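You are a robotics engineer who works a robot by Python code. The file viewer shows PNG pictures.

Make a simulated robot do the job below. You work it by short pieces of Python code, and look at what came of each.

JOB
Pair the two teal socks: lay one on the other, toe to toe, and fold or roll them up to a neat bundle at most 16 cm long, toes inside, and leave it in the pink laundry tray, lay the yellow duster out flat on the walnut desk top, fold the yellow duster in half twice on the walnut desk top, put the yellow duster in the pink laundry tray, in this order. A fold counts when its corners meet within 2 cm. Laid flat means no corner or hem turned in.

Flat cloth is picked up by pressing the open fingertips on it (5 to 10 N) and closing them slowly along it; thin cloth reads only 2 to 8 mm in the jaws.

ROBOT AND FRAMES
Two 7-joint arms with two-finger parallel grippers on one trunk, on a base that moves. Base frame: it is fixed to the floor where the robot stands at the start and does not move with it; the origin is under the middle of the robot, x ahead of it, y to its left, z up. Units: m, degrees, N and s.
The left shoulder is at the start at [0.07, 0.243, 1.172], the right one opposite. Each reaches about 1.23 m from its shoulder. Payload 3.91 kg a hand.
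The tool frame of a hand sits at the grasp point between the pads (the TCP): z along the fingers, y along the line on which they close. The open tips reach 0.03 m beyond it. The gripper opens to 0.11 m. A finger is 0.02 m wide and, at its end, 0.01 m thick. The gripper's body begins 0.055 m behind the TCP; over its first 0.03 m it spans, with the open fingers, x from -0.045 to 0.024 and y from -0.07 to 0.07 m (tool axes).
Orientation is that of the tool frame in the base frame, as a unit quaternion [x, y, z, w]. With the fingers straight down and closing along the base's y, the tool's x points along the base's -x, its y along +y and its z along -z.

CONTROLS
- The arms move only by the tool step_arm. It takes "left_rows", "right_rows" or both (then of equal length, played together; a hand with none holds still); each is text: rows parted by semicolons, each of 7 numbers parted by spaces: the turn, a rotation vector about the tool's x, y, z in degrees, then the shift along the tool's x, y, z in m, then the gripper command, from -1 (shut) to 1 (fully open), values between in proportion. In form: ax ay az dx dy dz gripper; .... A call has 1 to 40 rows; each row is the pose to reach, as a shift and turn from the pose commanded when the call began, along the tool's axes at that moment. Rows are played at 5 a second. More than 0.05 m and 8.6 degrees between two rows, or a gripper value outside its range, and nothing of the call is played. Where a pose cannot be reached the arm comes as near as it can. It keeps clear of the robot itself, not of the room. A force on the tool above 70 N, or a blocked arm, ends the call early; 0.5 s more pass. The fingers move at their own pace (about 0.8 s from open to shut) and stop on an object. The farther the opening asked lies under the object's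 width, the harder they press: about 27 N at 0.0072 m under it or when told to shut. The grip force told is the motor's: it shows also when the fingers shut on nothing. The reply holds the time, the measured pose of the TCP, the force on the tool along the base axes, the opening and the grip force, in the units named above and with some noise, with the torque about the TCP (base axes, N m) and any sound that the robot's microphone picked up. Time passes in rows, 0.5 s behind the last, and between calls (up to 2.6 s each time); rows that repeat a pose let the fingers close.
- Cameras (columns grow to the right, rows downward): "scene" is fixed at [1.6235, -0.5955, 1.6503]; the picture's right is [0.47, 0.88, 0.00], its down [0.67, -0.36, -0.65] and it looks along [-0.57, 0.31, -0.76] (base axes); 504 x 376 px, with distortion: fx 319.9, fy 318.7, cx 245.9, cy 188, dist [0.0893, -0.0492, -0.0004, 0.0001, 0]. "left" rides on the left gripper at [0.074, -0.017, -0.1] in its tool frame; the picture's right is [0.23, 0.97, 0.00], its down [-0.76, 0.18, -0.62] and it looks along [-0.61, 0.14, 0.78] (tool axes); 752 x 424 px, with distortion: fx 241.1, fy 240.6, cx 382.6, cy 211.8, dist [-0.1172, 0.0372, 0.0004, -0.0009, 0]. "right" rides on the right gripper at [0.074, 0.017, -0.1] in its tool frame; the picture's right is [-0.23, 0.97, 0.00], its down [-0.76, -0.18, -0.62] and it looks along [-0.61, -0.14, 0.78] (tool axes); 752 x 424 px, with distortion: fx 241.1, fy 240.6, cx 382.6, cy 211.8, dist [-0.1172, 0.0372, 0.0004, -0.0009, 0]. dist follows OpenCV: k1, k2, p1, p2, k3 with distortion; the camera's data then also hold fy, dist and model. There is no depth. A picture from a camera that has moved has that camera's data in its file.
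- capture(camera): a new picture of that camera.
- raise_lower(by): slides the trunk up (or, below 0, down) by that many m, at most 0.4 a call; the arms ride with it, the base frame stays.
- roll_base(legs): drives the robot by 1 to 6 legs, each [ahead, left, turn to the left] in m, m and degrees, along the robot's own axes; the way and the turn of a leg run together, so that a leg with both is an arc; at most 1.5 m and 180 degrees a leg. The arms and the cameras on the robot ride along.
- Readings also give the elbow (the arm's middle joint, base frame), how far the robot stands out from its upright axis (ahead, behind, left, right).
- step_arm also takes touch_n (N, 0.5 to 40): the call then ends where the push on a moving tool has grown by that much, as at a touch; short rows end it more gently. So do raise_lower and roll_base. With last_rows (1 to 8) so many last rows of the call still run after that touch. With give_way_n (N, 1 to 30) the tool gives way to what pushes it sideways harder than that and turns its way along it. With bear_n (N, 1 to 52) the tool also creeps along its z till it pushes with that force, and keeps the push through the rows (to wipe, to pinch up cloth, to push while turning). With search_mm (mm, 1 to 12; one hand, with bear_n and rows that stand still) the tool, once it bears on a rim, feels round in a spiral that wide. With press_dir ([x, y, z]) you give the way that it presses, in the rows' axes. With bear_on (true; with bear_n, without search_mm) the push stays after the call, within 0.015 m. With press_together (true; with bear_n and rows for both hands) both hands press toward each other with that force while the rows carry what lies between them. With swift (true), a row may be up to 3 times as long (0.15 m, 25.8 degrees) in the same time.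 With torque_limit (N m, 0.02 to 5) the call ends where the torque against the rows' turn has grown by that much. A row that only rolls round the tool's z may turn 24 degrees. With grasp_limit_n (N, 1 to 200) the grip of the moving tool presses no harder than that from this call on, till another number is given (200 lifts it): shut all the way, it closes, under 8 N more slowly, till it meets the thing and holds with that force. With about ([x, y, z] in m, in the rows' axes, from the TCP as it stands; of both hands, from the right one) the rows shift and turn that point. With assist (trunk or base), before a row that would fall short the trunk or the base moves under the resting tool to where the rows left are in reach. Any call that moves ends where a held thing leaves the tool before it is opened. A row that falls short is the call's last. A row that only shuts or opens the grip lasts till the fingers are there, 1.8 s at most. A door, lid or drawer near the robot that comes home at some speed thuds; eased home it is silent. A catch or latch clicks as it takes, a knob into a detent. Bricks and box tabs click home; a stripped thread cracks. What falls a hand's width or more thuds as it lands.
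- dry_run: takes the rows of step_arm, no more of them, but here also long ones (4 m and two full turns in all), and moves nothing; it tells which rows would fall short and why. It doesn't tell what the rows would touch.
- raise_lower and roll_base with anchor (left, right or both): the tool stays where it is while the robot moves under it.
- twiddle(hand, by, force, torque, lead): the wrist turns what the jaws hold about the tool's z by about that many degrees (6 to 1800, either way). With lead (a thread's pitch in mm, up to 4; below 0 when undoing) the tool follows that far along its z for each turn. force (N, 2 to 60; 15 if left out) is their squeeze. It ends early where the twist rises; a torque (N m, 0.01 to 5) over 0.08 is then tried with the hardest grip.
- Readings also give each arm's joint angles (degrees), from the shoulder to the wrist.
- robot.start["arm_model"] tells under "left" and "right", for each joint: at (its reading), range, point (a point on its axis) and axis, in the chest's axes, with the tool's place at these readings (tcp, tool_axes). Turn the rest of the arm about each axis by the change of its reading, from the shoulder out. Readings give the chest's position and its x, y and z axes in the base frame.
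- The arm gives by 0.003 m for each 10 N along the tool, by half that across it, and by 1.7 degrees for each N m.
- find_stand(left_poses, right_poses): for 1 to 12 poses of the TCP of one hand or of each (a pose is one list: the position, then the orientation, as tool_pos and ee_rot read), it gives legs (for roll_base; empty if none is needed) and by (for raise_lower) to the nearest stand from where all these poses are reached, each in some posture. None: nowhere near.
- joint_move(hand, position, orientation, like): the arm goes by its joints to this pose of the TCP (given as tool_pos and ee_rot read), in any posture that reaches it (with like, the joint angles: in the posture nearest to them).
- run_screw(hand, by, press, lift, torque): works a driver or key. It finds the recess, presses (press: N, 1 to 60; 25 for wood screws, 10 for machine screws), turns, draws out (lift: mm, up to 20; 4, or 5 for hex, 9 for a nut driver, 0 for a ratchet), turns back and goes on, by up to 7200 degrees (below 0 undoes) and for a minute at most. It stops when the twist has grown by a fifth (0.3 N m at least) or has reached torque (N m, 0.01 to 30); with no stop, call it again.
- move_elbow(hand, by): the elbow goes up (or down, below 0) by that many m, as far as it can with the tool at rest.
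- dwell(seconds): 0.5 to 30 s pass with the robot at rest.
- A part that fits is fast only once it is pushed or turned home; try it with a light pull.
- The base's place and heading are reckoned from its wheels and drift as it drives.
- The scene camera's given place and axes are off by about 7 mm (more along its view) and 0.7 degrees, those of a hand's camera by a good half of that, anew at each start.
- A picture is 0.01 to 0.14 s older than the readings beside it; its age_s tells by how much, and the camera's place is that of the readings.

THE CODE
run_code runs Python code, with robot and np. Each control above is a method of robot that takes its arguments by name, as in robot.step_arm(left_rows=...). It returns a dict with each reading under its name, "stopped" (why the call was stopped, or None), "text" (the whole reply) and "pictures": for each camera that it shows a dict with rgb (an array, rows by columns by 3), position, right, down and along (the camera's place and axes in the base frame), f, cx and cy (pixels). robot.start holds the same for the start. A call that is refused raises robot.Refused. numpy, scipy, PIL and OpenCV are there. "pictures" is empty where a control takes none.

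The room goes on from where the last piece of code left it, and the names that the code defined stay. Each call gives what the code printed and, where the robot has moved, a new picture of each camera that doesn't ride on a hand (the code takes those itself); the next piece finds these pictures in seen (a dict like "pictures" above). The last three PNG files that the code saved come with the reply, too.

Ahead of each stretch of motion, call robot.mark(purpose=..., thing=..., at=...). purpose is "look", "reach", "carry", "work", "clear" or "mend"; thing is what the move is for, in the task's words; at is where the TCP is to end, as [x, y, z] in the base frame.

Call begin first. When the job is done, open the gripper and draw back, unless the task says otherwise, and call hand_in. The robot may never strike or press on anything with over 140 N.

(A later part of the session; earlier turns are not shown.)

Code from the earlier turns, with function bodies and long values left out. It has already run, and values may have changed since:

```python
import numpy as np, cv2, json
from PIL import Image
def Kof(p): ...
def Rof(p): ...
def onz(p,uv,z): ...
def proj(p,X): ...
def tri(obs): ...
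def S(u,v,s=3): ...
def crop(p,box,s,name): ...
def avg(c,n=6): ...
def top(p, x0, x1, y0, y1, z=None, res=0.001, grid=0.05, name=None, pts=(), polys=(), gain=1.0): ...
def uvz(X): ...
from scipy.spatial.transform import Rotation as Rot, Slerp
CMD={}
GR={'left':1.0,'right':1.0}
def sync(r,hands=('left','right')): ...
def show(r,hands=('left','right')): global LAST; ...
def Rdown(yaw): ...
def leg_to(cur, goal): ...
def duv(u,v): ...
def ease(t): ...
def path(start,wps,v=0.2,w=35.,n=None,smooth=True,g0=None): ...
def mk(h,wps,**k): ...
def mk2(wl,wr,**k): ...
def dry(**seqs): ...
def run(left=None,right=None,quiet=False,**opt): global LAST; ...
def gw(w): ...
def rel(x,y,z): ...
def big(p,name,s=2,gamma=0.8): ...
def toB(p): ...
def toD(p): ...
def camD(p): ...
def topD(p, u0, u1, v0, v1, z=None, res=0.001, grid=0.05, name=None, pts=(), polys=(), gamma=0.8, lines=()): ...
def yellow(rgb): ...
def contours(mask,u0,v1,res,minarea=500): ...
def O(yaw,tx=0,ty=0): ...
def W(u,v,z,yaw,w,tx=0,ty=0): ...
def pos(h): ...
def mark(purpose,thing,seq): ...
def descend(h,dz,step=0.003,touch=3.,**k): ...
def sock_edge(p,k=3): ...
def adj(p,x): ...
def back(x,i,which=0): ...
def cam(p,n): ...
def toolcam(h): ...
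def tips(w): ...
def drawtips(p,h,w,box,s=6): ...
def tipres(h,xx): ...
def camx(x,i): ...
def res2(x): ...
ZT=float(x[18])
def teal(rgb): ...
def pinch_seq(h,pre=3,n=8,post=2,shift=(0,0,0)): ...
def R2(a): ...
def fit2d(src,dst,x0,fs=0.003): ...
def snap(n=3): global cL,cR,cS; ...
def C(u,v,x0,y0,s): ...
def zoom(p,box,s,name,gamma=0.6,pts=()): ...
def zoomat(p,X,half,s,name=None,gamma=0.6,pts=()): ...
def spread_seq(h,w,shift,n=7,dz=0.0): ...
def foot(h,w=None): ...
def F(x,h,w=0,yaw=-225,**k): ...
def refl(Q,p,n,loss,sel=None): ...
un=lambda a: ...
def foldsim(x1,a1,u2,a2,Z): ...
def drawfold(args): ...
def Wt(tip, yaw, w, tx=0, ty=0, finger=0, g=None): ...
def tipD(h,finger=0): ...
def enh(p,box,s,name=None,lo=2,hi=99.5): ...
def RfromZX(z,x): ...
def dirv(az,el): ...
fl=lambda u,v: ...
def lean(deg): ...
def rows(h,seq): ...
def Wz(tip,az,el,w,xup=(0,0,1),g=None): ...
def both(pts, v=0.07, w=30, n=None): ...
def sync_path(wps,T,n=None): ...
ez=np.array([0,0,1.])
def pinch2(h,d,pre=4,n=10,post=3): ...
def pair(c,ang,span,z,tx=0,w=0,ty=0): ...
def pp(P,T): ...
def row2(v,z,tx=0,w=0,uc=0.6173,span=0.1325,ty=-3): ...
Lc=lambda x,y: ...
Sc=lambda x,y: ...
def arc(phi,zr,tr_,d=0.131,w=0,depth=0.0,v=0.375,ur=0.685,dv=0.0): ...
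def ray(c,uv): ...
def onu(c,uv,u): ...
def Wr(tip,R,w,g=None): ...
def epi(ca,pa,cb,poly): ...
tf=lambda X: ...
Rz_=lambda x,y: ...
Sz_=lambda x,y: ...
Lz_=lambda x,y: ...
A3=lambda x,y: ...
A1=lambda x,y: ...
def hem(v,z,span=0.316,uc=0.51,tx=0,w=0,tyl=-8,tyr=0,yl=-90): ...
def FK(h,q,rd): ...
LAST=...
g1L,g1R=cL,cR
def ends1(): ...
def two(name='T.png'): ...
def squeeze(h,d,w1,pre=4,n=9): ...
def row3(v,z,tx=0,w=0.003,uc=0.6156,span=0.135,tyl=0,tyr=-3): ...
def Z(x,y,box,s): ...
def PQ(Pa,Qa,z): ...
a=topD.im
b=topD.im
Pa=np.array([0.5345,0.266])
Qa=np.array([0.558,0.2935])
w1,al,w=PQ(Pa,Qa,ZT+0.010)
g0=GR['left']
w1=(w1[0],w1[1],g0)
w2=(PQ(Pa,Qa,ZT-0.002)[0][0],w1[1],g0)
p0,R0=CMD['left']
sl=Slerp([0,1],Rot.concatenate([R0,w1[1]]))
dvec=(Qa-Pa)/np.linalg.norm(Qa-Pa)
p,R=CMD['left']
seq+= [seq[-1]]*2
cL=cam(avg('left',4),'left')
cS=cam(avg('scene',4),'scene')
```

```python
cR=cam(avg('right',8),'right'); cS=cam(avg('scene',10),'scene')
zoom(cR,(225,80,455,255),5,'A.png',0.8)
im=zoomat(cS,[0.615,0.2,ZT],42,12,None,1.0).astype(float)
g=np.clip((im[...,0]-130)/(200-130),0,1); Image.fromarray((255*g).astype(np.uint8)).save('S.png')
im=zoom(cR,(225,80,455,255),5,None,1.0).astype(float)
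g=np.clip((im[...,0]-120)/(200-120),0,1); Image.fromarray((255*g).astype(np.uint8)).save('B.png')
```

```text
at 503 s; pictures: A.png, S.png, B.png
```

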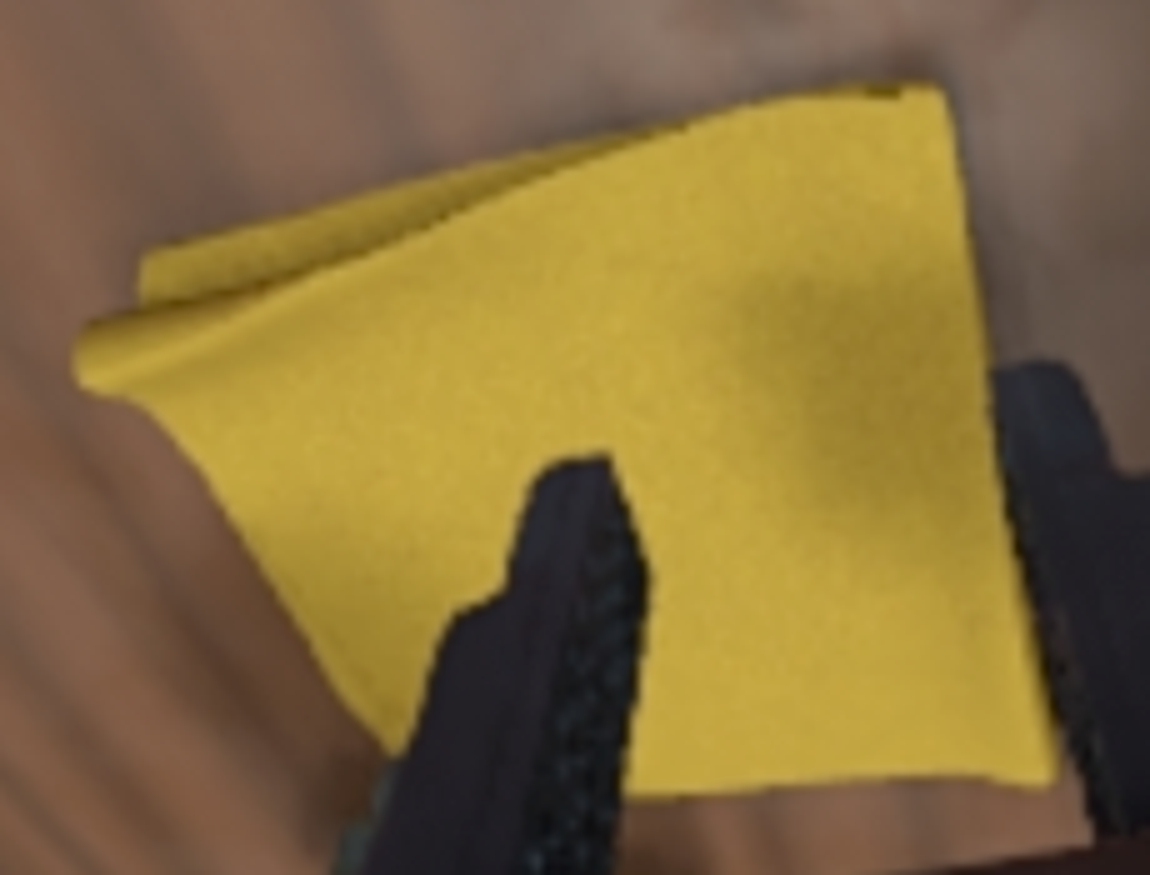

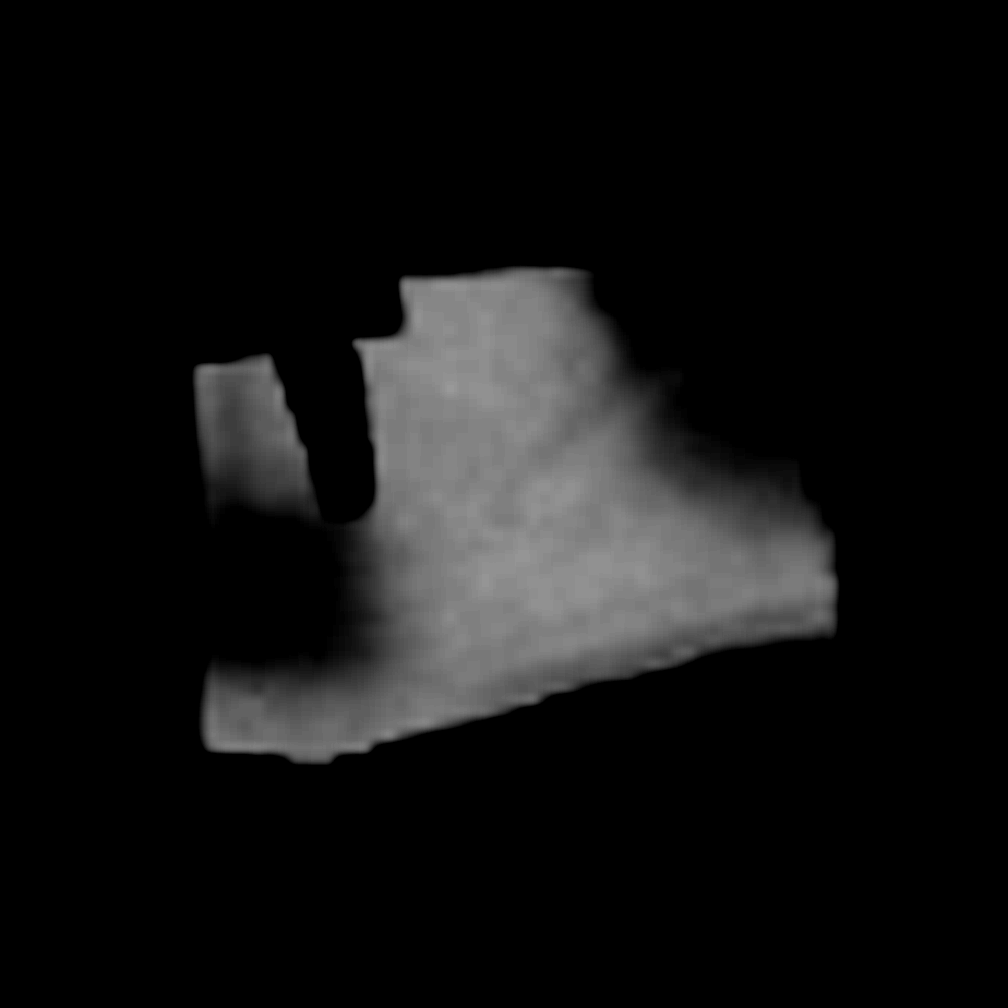

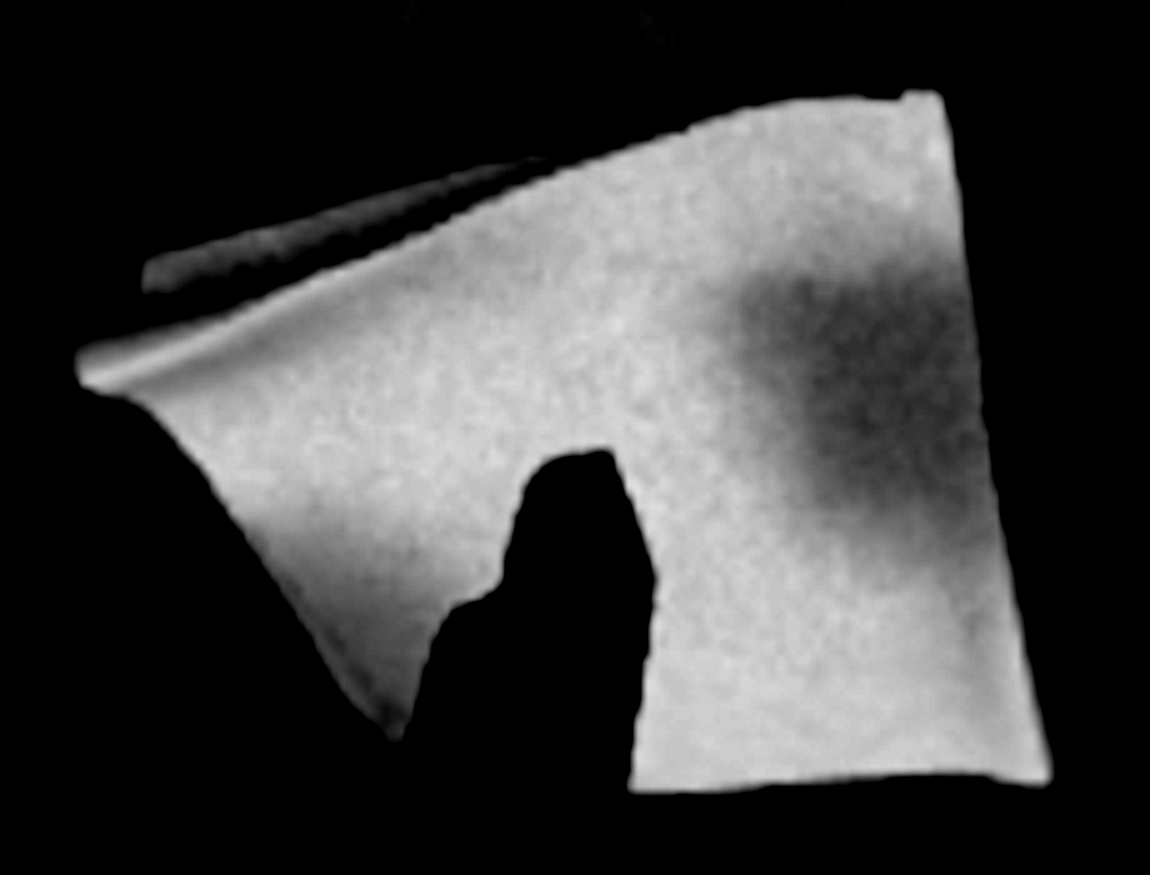

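```python
g=GR['right']
wps=[Wt([0.668,0.235,ZT+0.05],-270,0.045,ty=-7,g=g),Wt([0.666,0.251,ZT+0.023],-270,0.045,ty=-8,g=g),Wt([0.680,0.251,ZT+0.018],-270,0.045,ty=-8,g=g),Wt([0.693,0.251,ZT+0.016],-270,0.045,ty=-8,g=g)]
q=sync_path(dict(right=wps),[0,1.0,1.5,1.9,2.3])
dry(**q)
mark('work','yellow duster crease',q['right'])
r=run(**q); print(tipD('right'),r['left_contact_force'],tipD('left'),toD(np.array(r['right_elbow'])))
cR=cam(avg('right',4),'right'); big(cR,'R.png',2,0.7)
cS=cam(avg('scene',4),'scene'); zoomat(cS,[0.615,0.2,ZT],50,10,'S.png',0.8)
```

```text
DRY every row is in reach
t 505.8 stopped: None | base [0.4954, -0.8486, 71.3]
  right [1.0494, -0.3334, 0.8235] F [0.0, 0.5, 0.2] w 0.0448 g 0.0 q [84.1, 64.9, -107.0, 112.9, -96.0, 64.3, 138.8] elb [1.2828, -0.767, 1.1932]
   ["right joints allow a turn about the tool's z of: [30.0, -310.0]", 'stops so far: 1']
[0.69520556 0.24961804 0.7938171 ] [-0.1, 0.0, 7.2] [0.53322016 0.28034073 0.78310048] [ 1.06241708 -0.08315195  1.1932    ]
at 506 s; pictures: scene, R.png, S.png
```

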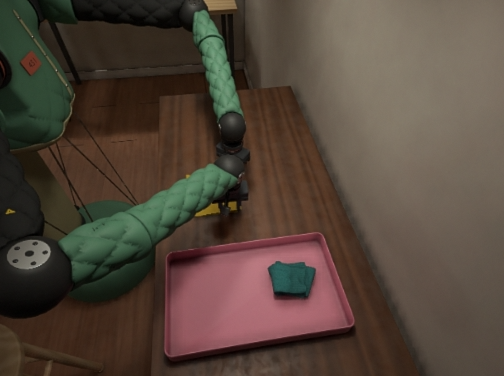

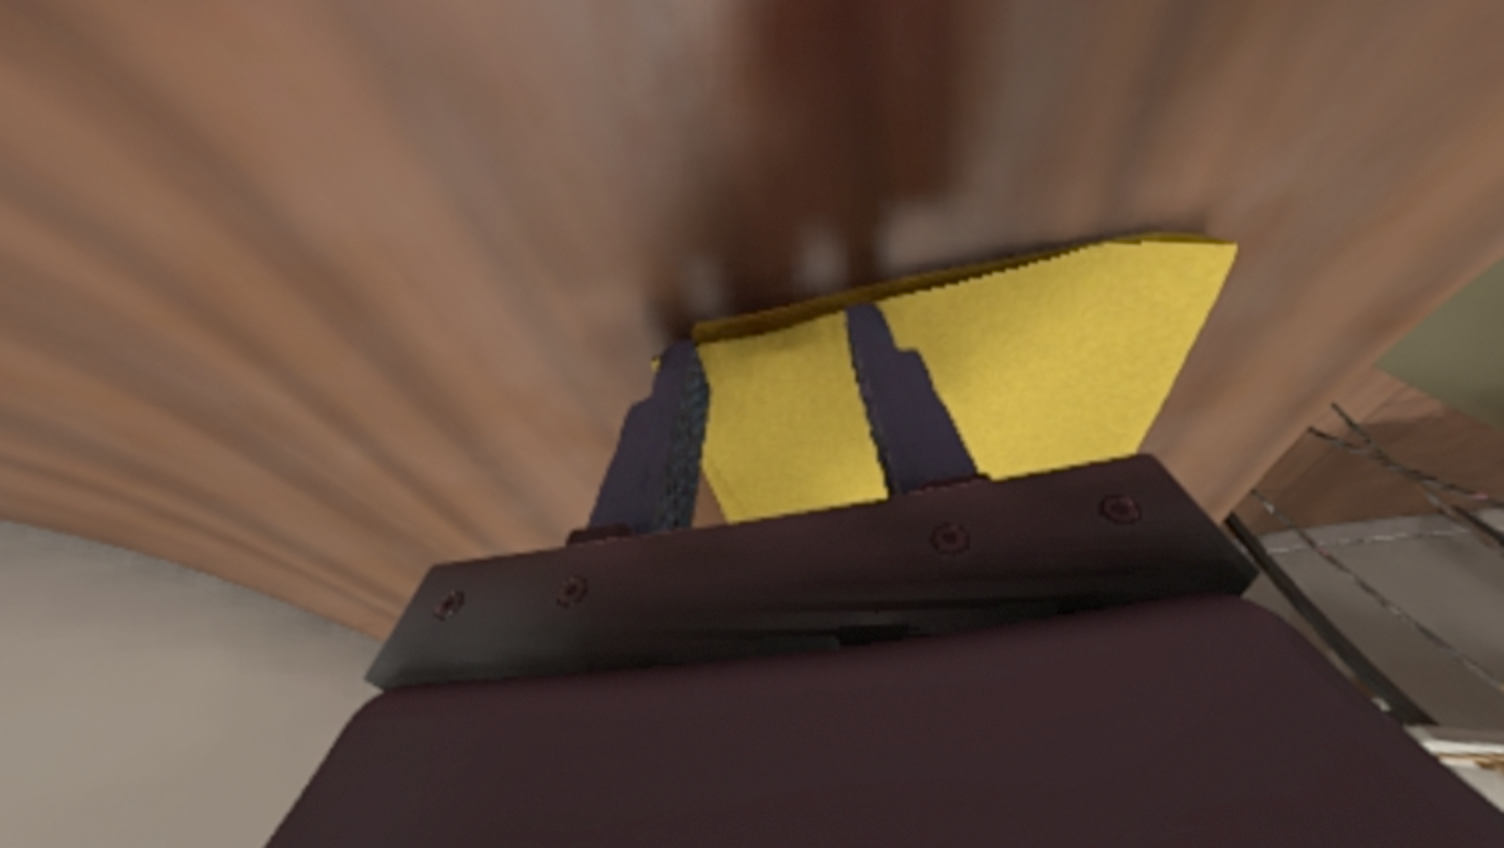

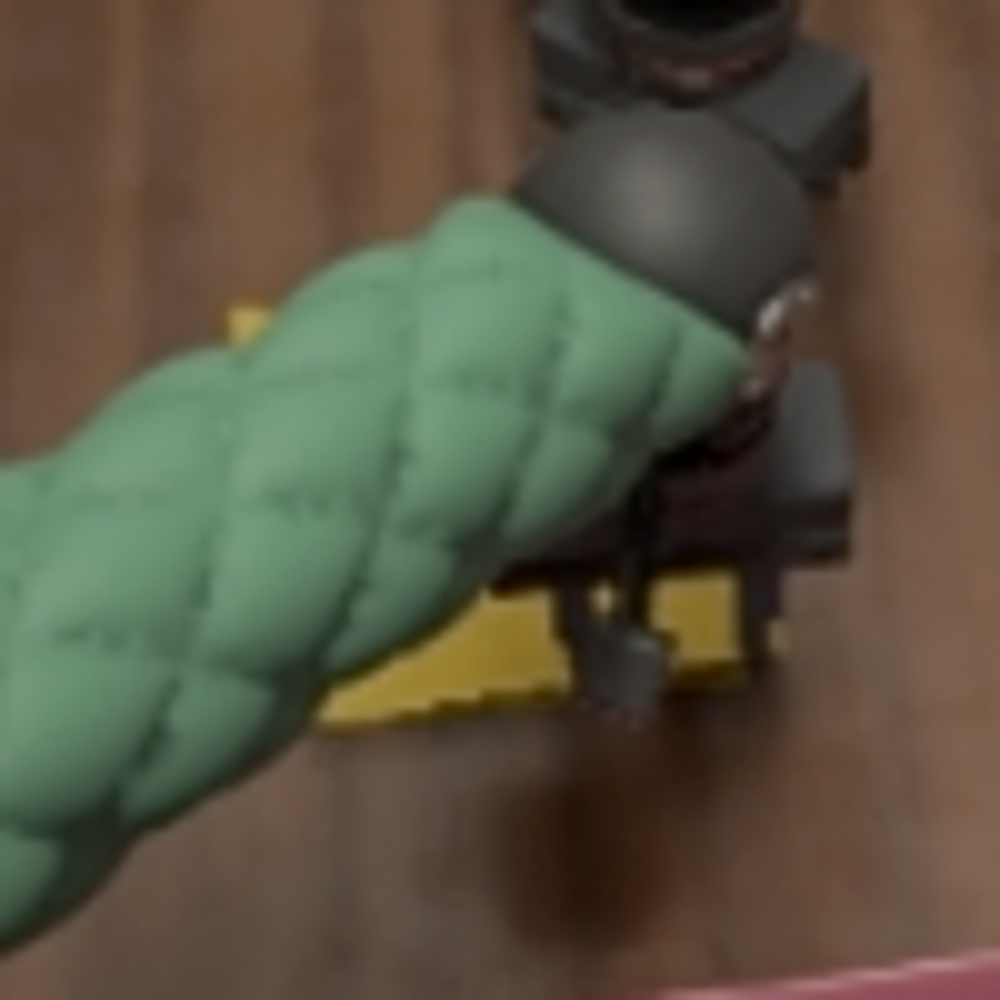

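```python
sync(LAST,('right',))
p,R=CMD['right']
seq=[(p-np.array([0,0,0.003*(i+1)]),R,GR['right']) for i in range(5)]
mark('work','yellow duster crease',seq)
r=run(right=seq,touch_n=6.0); print(tipD('right'),r['left_contact_force'])
cR=cam(avg('right',4),'right'); zoom(cR,(300,105,630,275),4,'R.png',0.6)
topD(cR,0.64,0.74,0.09,0.31,z=ZT+0.004,res=0.0002,gamma=0.6,grid=0.01,polys=foot('right'),name='A.png')
```

```text
t 507.5 stopped: stopped in row 5 (right hand): the force on the tool changed by as much as was asked; the commanded pose now lies on the row's line, as far along as the tool got | base [0.4954, -0.8486, 71.3]
  right [1.0491, -0.333, 0.814] F [0.7, -0.6, 0.5] w 0.0448 g 0.1 q [83.2, 64.6, -107.0, 112.4, -96.7, 63.6, 138.8] elb [1.2815, -0.7652, 1.1882]
   ["right joints allow a turn about the tool's z of: [30.0, -310.0]", 'stops so far: 1', "stopped in row 5 (right hand): the force on the tool changed by as much as was asked; the commanded pose now lies on the row's line, as far along as the tool got"]
[0.69479083 0.24989731 0.7843171 ] [0.7, 0.1, 2.8]
at 508 s; pictures: scene, R.png, A.png
```

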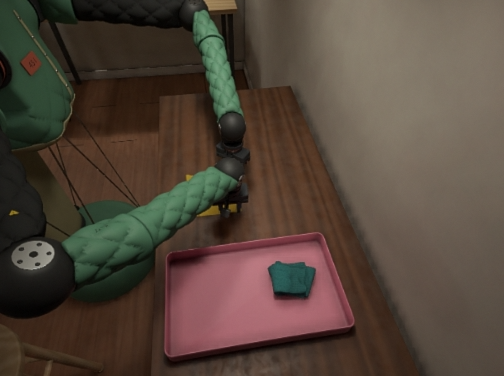

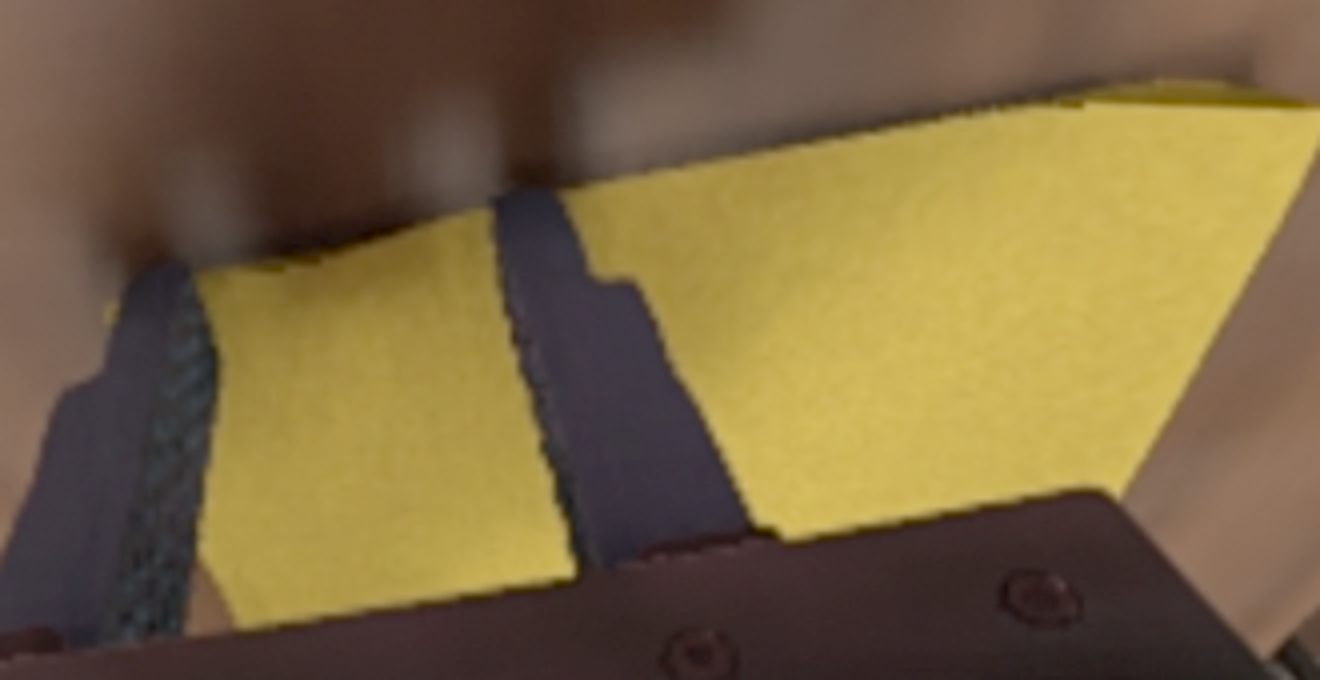

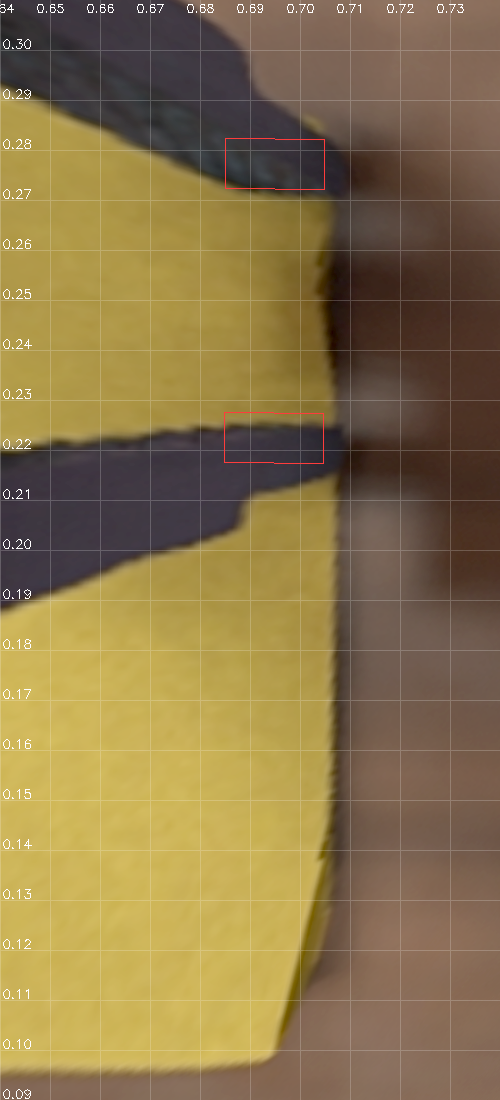

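```python
sync(LAST,('left','right'))
pl,Rl=CMD['left']; pr,Rr=CMD['right']
L=[(pl+ez*0.012,Rl,GR['left']),Wt([0.536,0.272,ZT+0.045],-122,0.05)]
Rw=[(pr+ez*0.014,Rr,GR['right']),Wt([0.692,0.235,ZT+0.06],-270,0.055,ty=-6)]
q=sync_path(dict(left=L,right=Rw),[0,0.5,1.2])
robot.mark(purpose='clear',thing='yellow duster',at=[round(float(x),4) for x in q['left'][-1][0]])
r=run(**q)
snap(6)
topD(cL,0.49,0.60,0.23,0.34,z=ZT+0.003,res=0.000125,gamma=0.9,grid=0.01,name='A.png')
big(cL,'L.png',2,1.2); big(cR,'R.png',2,0.7)
```

```text
t 509.7 stopped: None | base [0.4954, -0.8486, 71.3]
  left [0.9016, -0.257, 0.8561] F [-0.2, -0.6, 0.2] w 0.05 g 0.2 q [84.4, 9.2, -102.6, 93.6, 82.9, -76.6, -36.4] elb [0.4172, -0.1784, 1.1678]
  right [1.0413, -0.3471, 0.8694] F [-0.4, -1.0, 0.7] w 0.0575 g 0.0 q [86.4, 66.6, -104.9, 117.3, -96.7, 69.9, 141.5] elb [1.2854, -0.7808, 1.2091]
   ["left joints allow a turn about the tool's z of: [130.0, -210.0]", "right joints allow a turn about the tool's z of: [30.0, -310.0]", 'stops so far: 1']
at 510 s; pictures: scene, A.png, L.png, R.png
```

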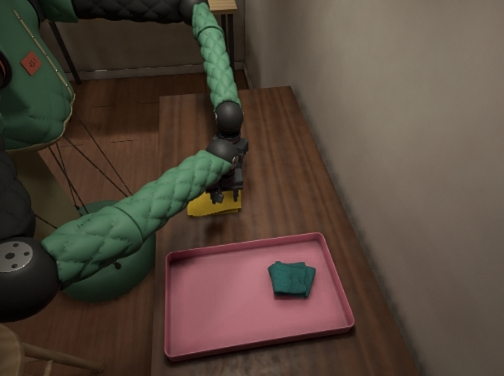

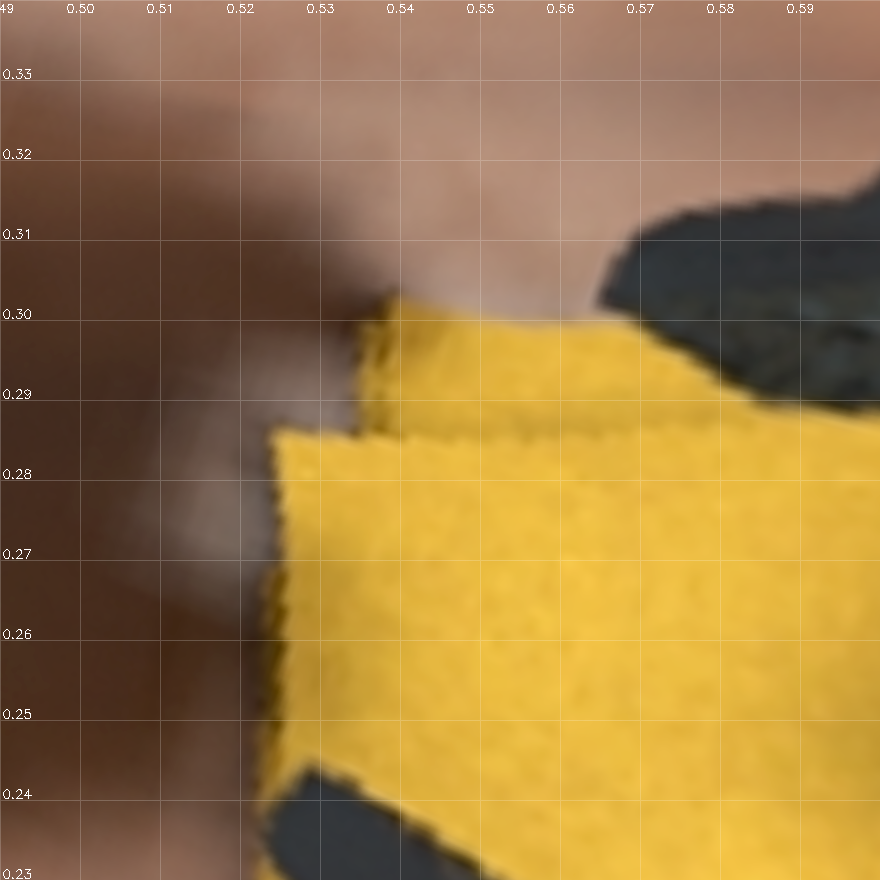

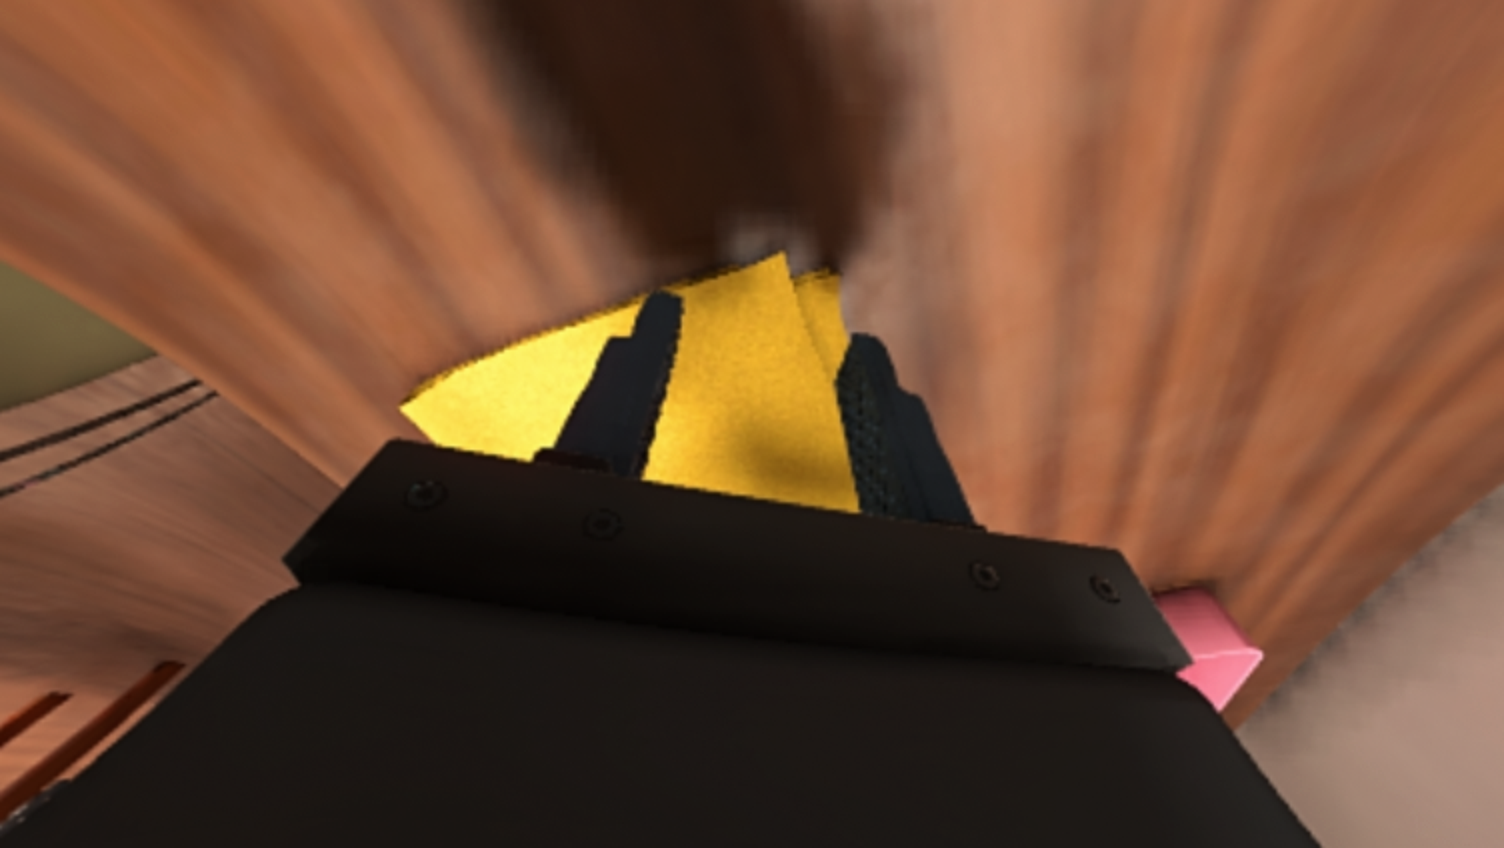

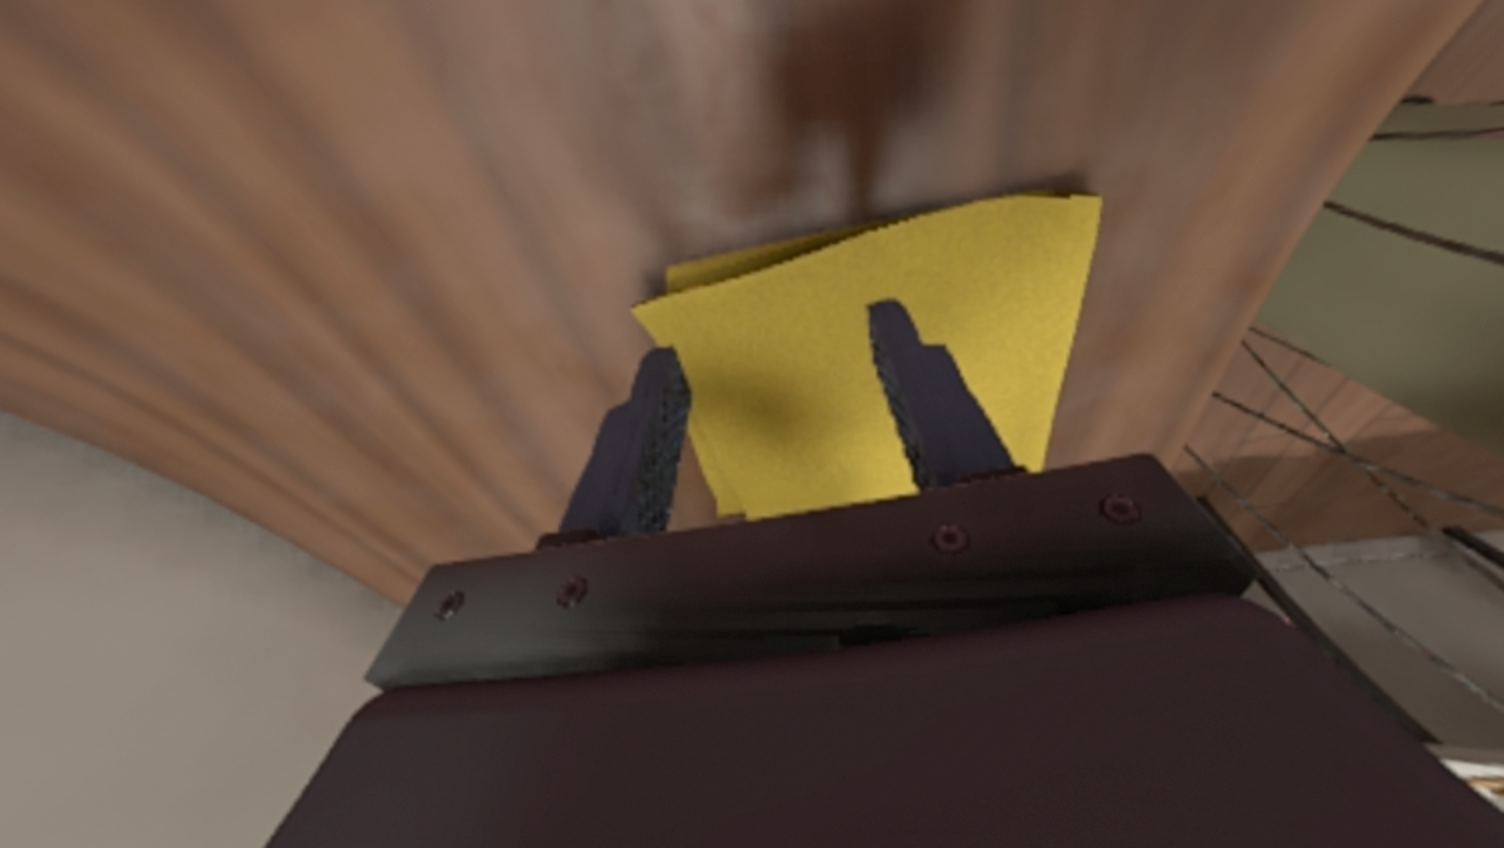

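```python
cL=cam(avg('left',14),'left'); k3L,k3R,k3S=cL,cR,cS
zoom(cL,(335,112,430,162),14,'A.png',0.6)
topD(cL,0.50,0.56,0.09,0.32,z=ZT+0.001,res=0.0002,gamma=0.7,grid=0.01); a=topD.im
topD(cR,0.66,0.73,0.09,0.32,z=ZT+0.003,res=0.0002,gamma=0.7,grid=0.01); b=topD.im
Image.fromarray(np.hstack([a,b])).save('B.png')
zoom(cL,(190,140,330,220),9,'C.png',0.9)
print(cL['position'],cR['position'])
```

```text
[0.46652553 0.29803645 0.95520418] [0.78071509 0.22024766 0.96307659]
at 510 s; pictures: A.png, B.png, C.png
```

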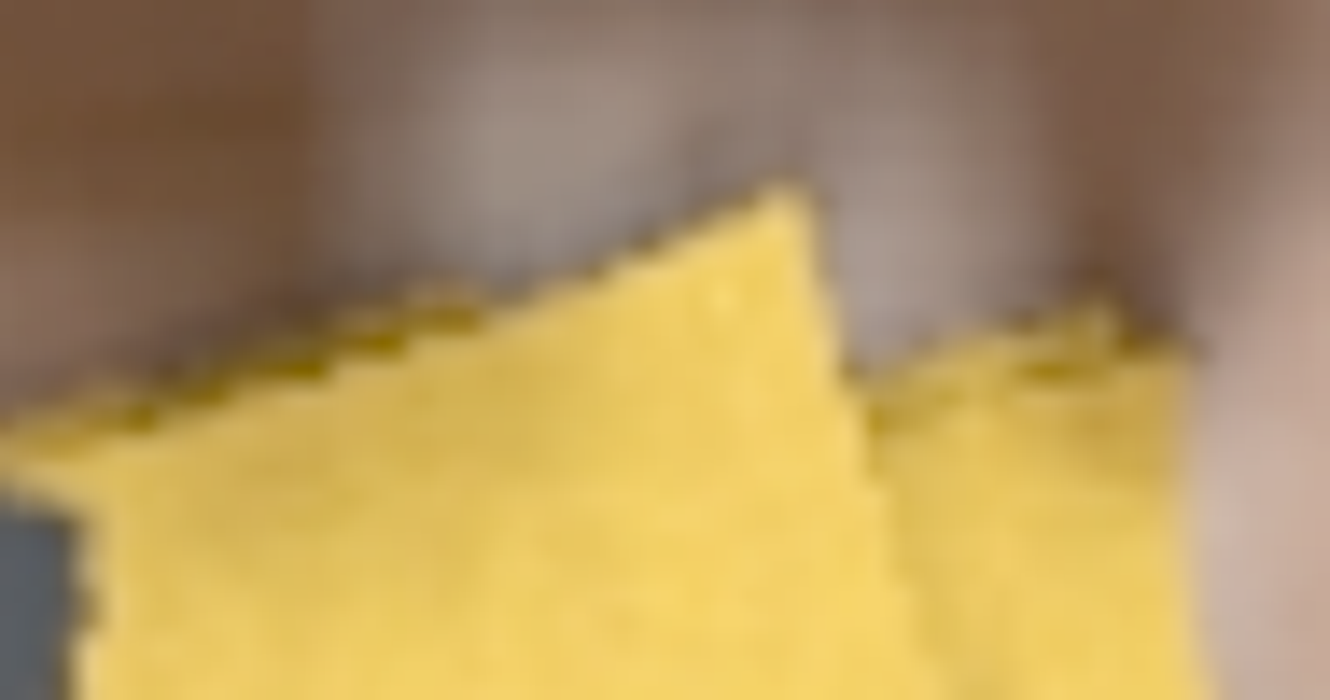

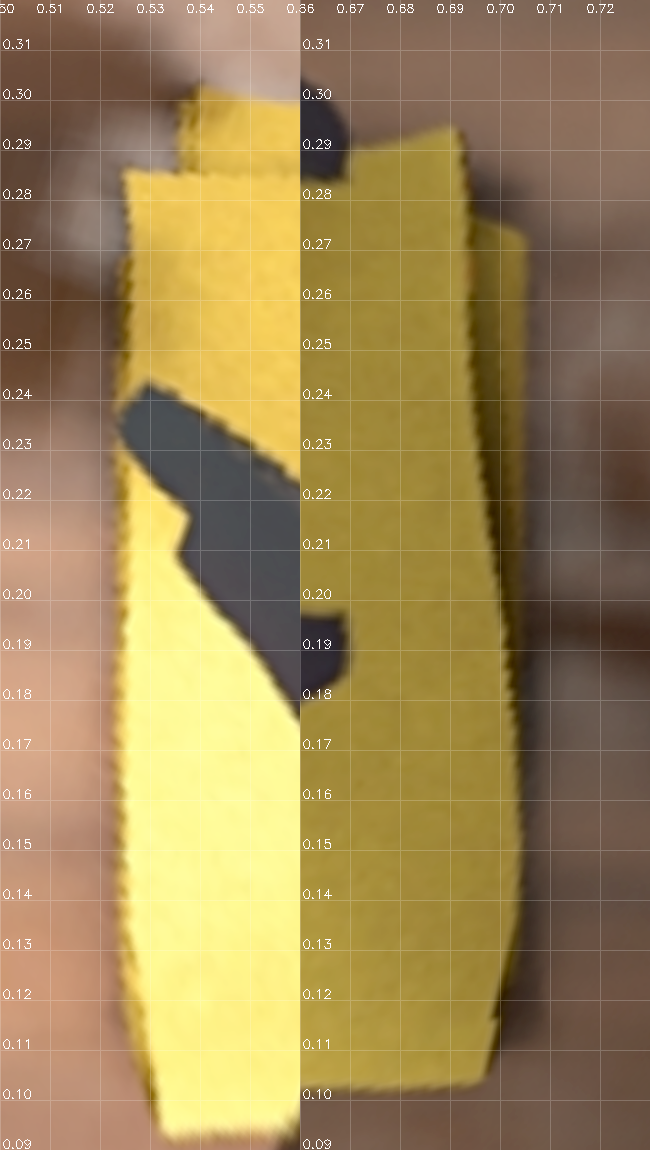

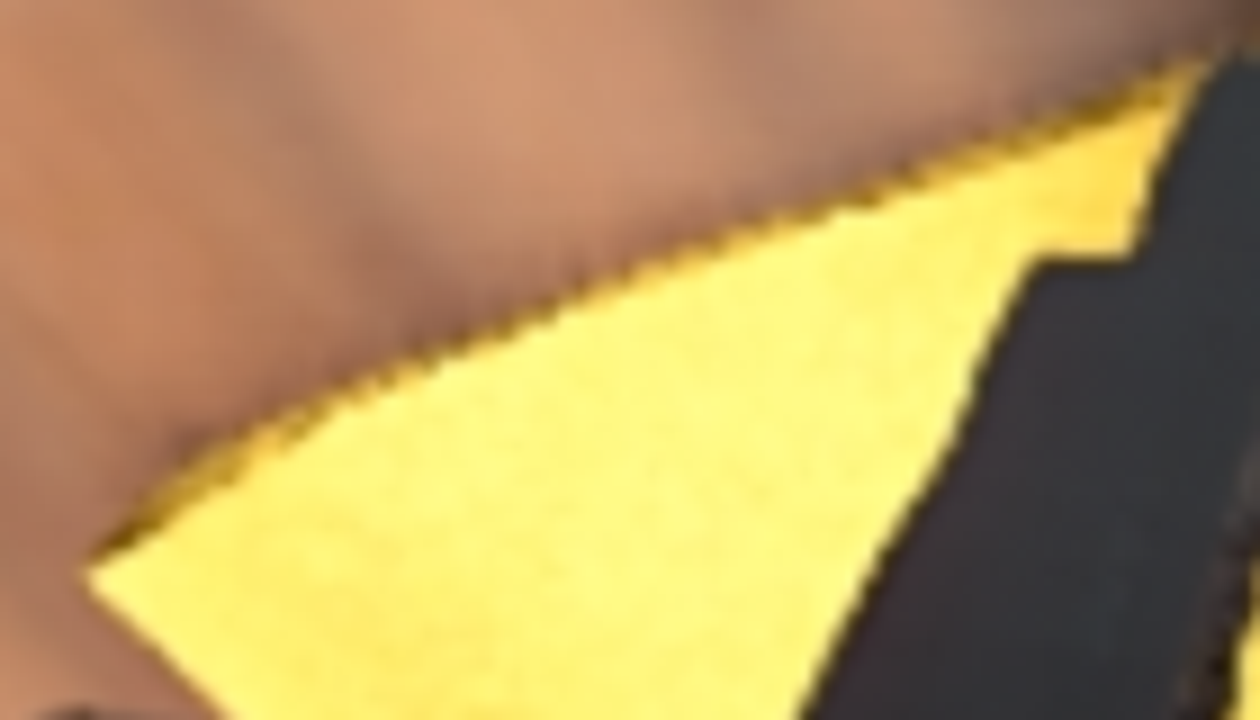

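```python
def jog(h,u,vedge,z,lean=15,w=0.004):
    # shut fingers, wrist leaning toward -v; vedge,z: place of the lowest (near) outer edge of the tip
    k=w/2+0.01; c=[u,vedge+k*np.cos(np.radians(lean)),z+k*np.sin(np.radians(lean))]
    return Wt(c,-90,w,tx=-lean) if h=='left' else Wt(c,-270,w,tx=lean)
L=[Wt([0.545,0.31,ZT+0.04],-100,0.015,tx=-9),jog('left',0.550,0.309,ZT+0.008)]
Rw=[Wt([0.692,0.305,ZT+0.052],-270,0.015,tx=9,ty=-2),jog('right',0.692,0.305,ZT+0.009)]
q=sync_path(dict(left=L,right=Rw),[0,1.0,1.8])
dry(**q)
robot.mark(purpose='mend',thing='yellow duster corners',at=[round(float(x),4) for x in q['left'][-1][0]])
r=run(**q); print(tipD('left'),tipD('right'),toD(np.array(r['left_elbow'])),toD(np.array(r['right_elbow'])))
snap(4)
topD(cL,0.50,0.60,0.23,0.34,z=ZT+0.002,res=0.00015,gamma=0.9,grid=0.01,polys=foot('left')); a=topD.im
topD(cR,0.64,0.74,0.23,0.34,z=ZT+0.002,res=0.00015,gamma=0.7,grid=0.01,polys=foot('right')); b=topD.im
Image.fromarray(np.hstack([a,b])).save('A.png')
big(cL,'L.png',2,1.2); big(cR,'R.png',2,0.7)
```

```text
DRY every row is in reach
t 512.5 stopped: None | base [0.4954, -0.8486, 71.3]
  left [0.9289, -0.2258, 0.8214] F [-0.3, 0.0, -0.8] w 0.0047 g 0.1 q [82.9, 7.1, -105.5, 91.8, 66.0, -73.2, 0.9] elb [0.4341, -0.1838, 1.1569]
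  right [1.061, -0.2752, 0.8215] F [-0.4, -0.4, -0.1] w 0.0042 g 0.0 q [83.3, 61.4, -106.9, 112.4, -116.7, 61.7, 149.5] elb [1.2743, -0.734, 1.1885]
   ["left joints allow a turn about the tool's z of: [170.0, -220.0]", "right joints allow a turn about the tool's z of: [20.0, -330.0]", 'stops so far: 1']
[0.55049533 0.31953004 0.79241546] [0.69124609 0.31639679 0.79255336] [0.06925338 0.18895059 1.1569    ] [ 1.04355018 -0.05477432  1.1885    ]
at 513 s; pictures: scene, A.png, L.png, R.png
```

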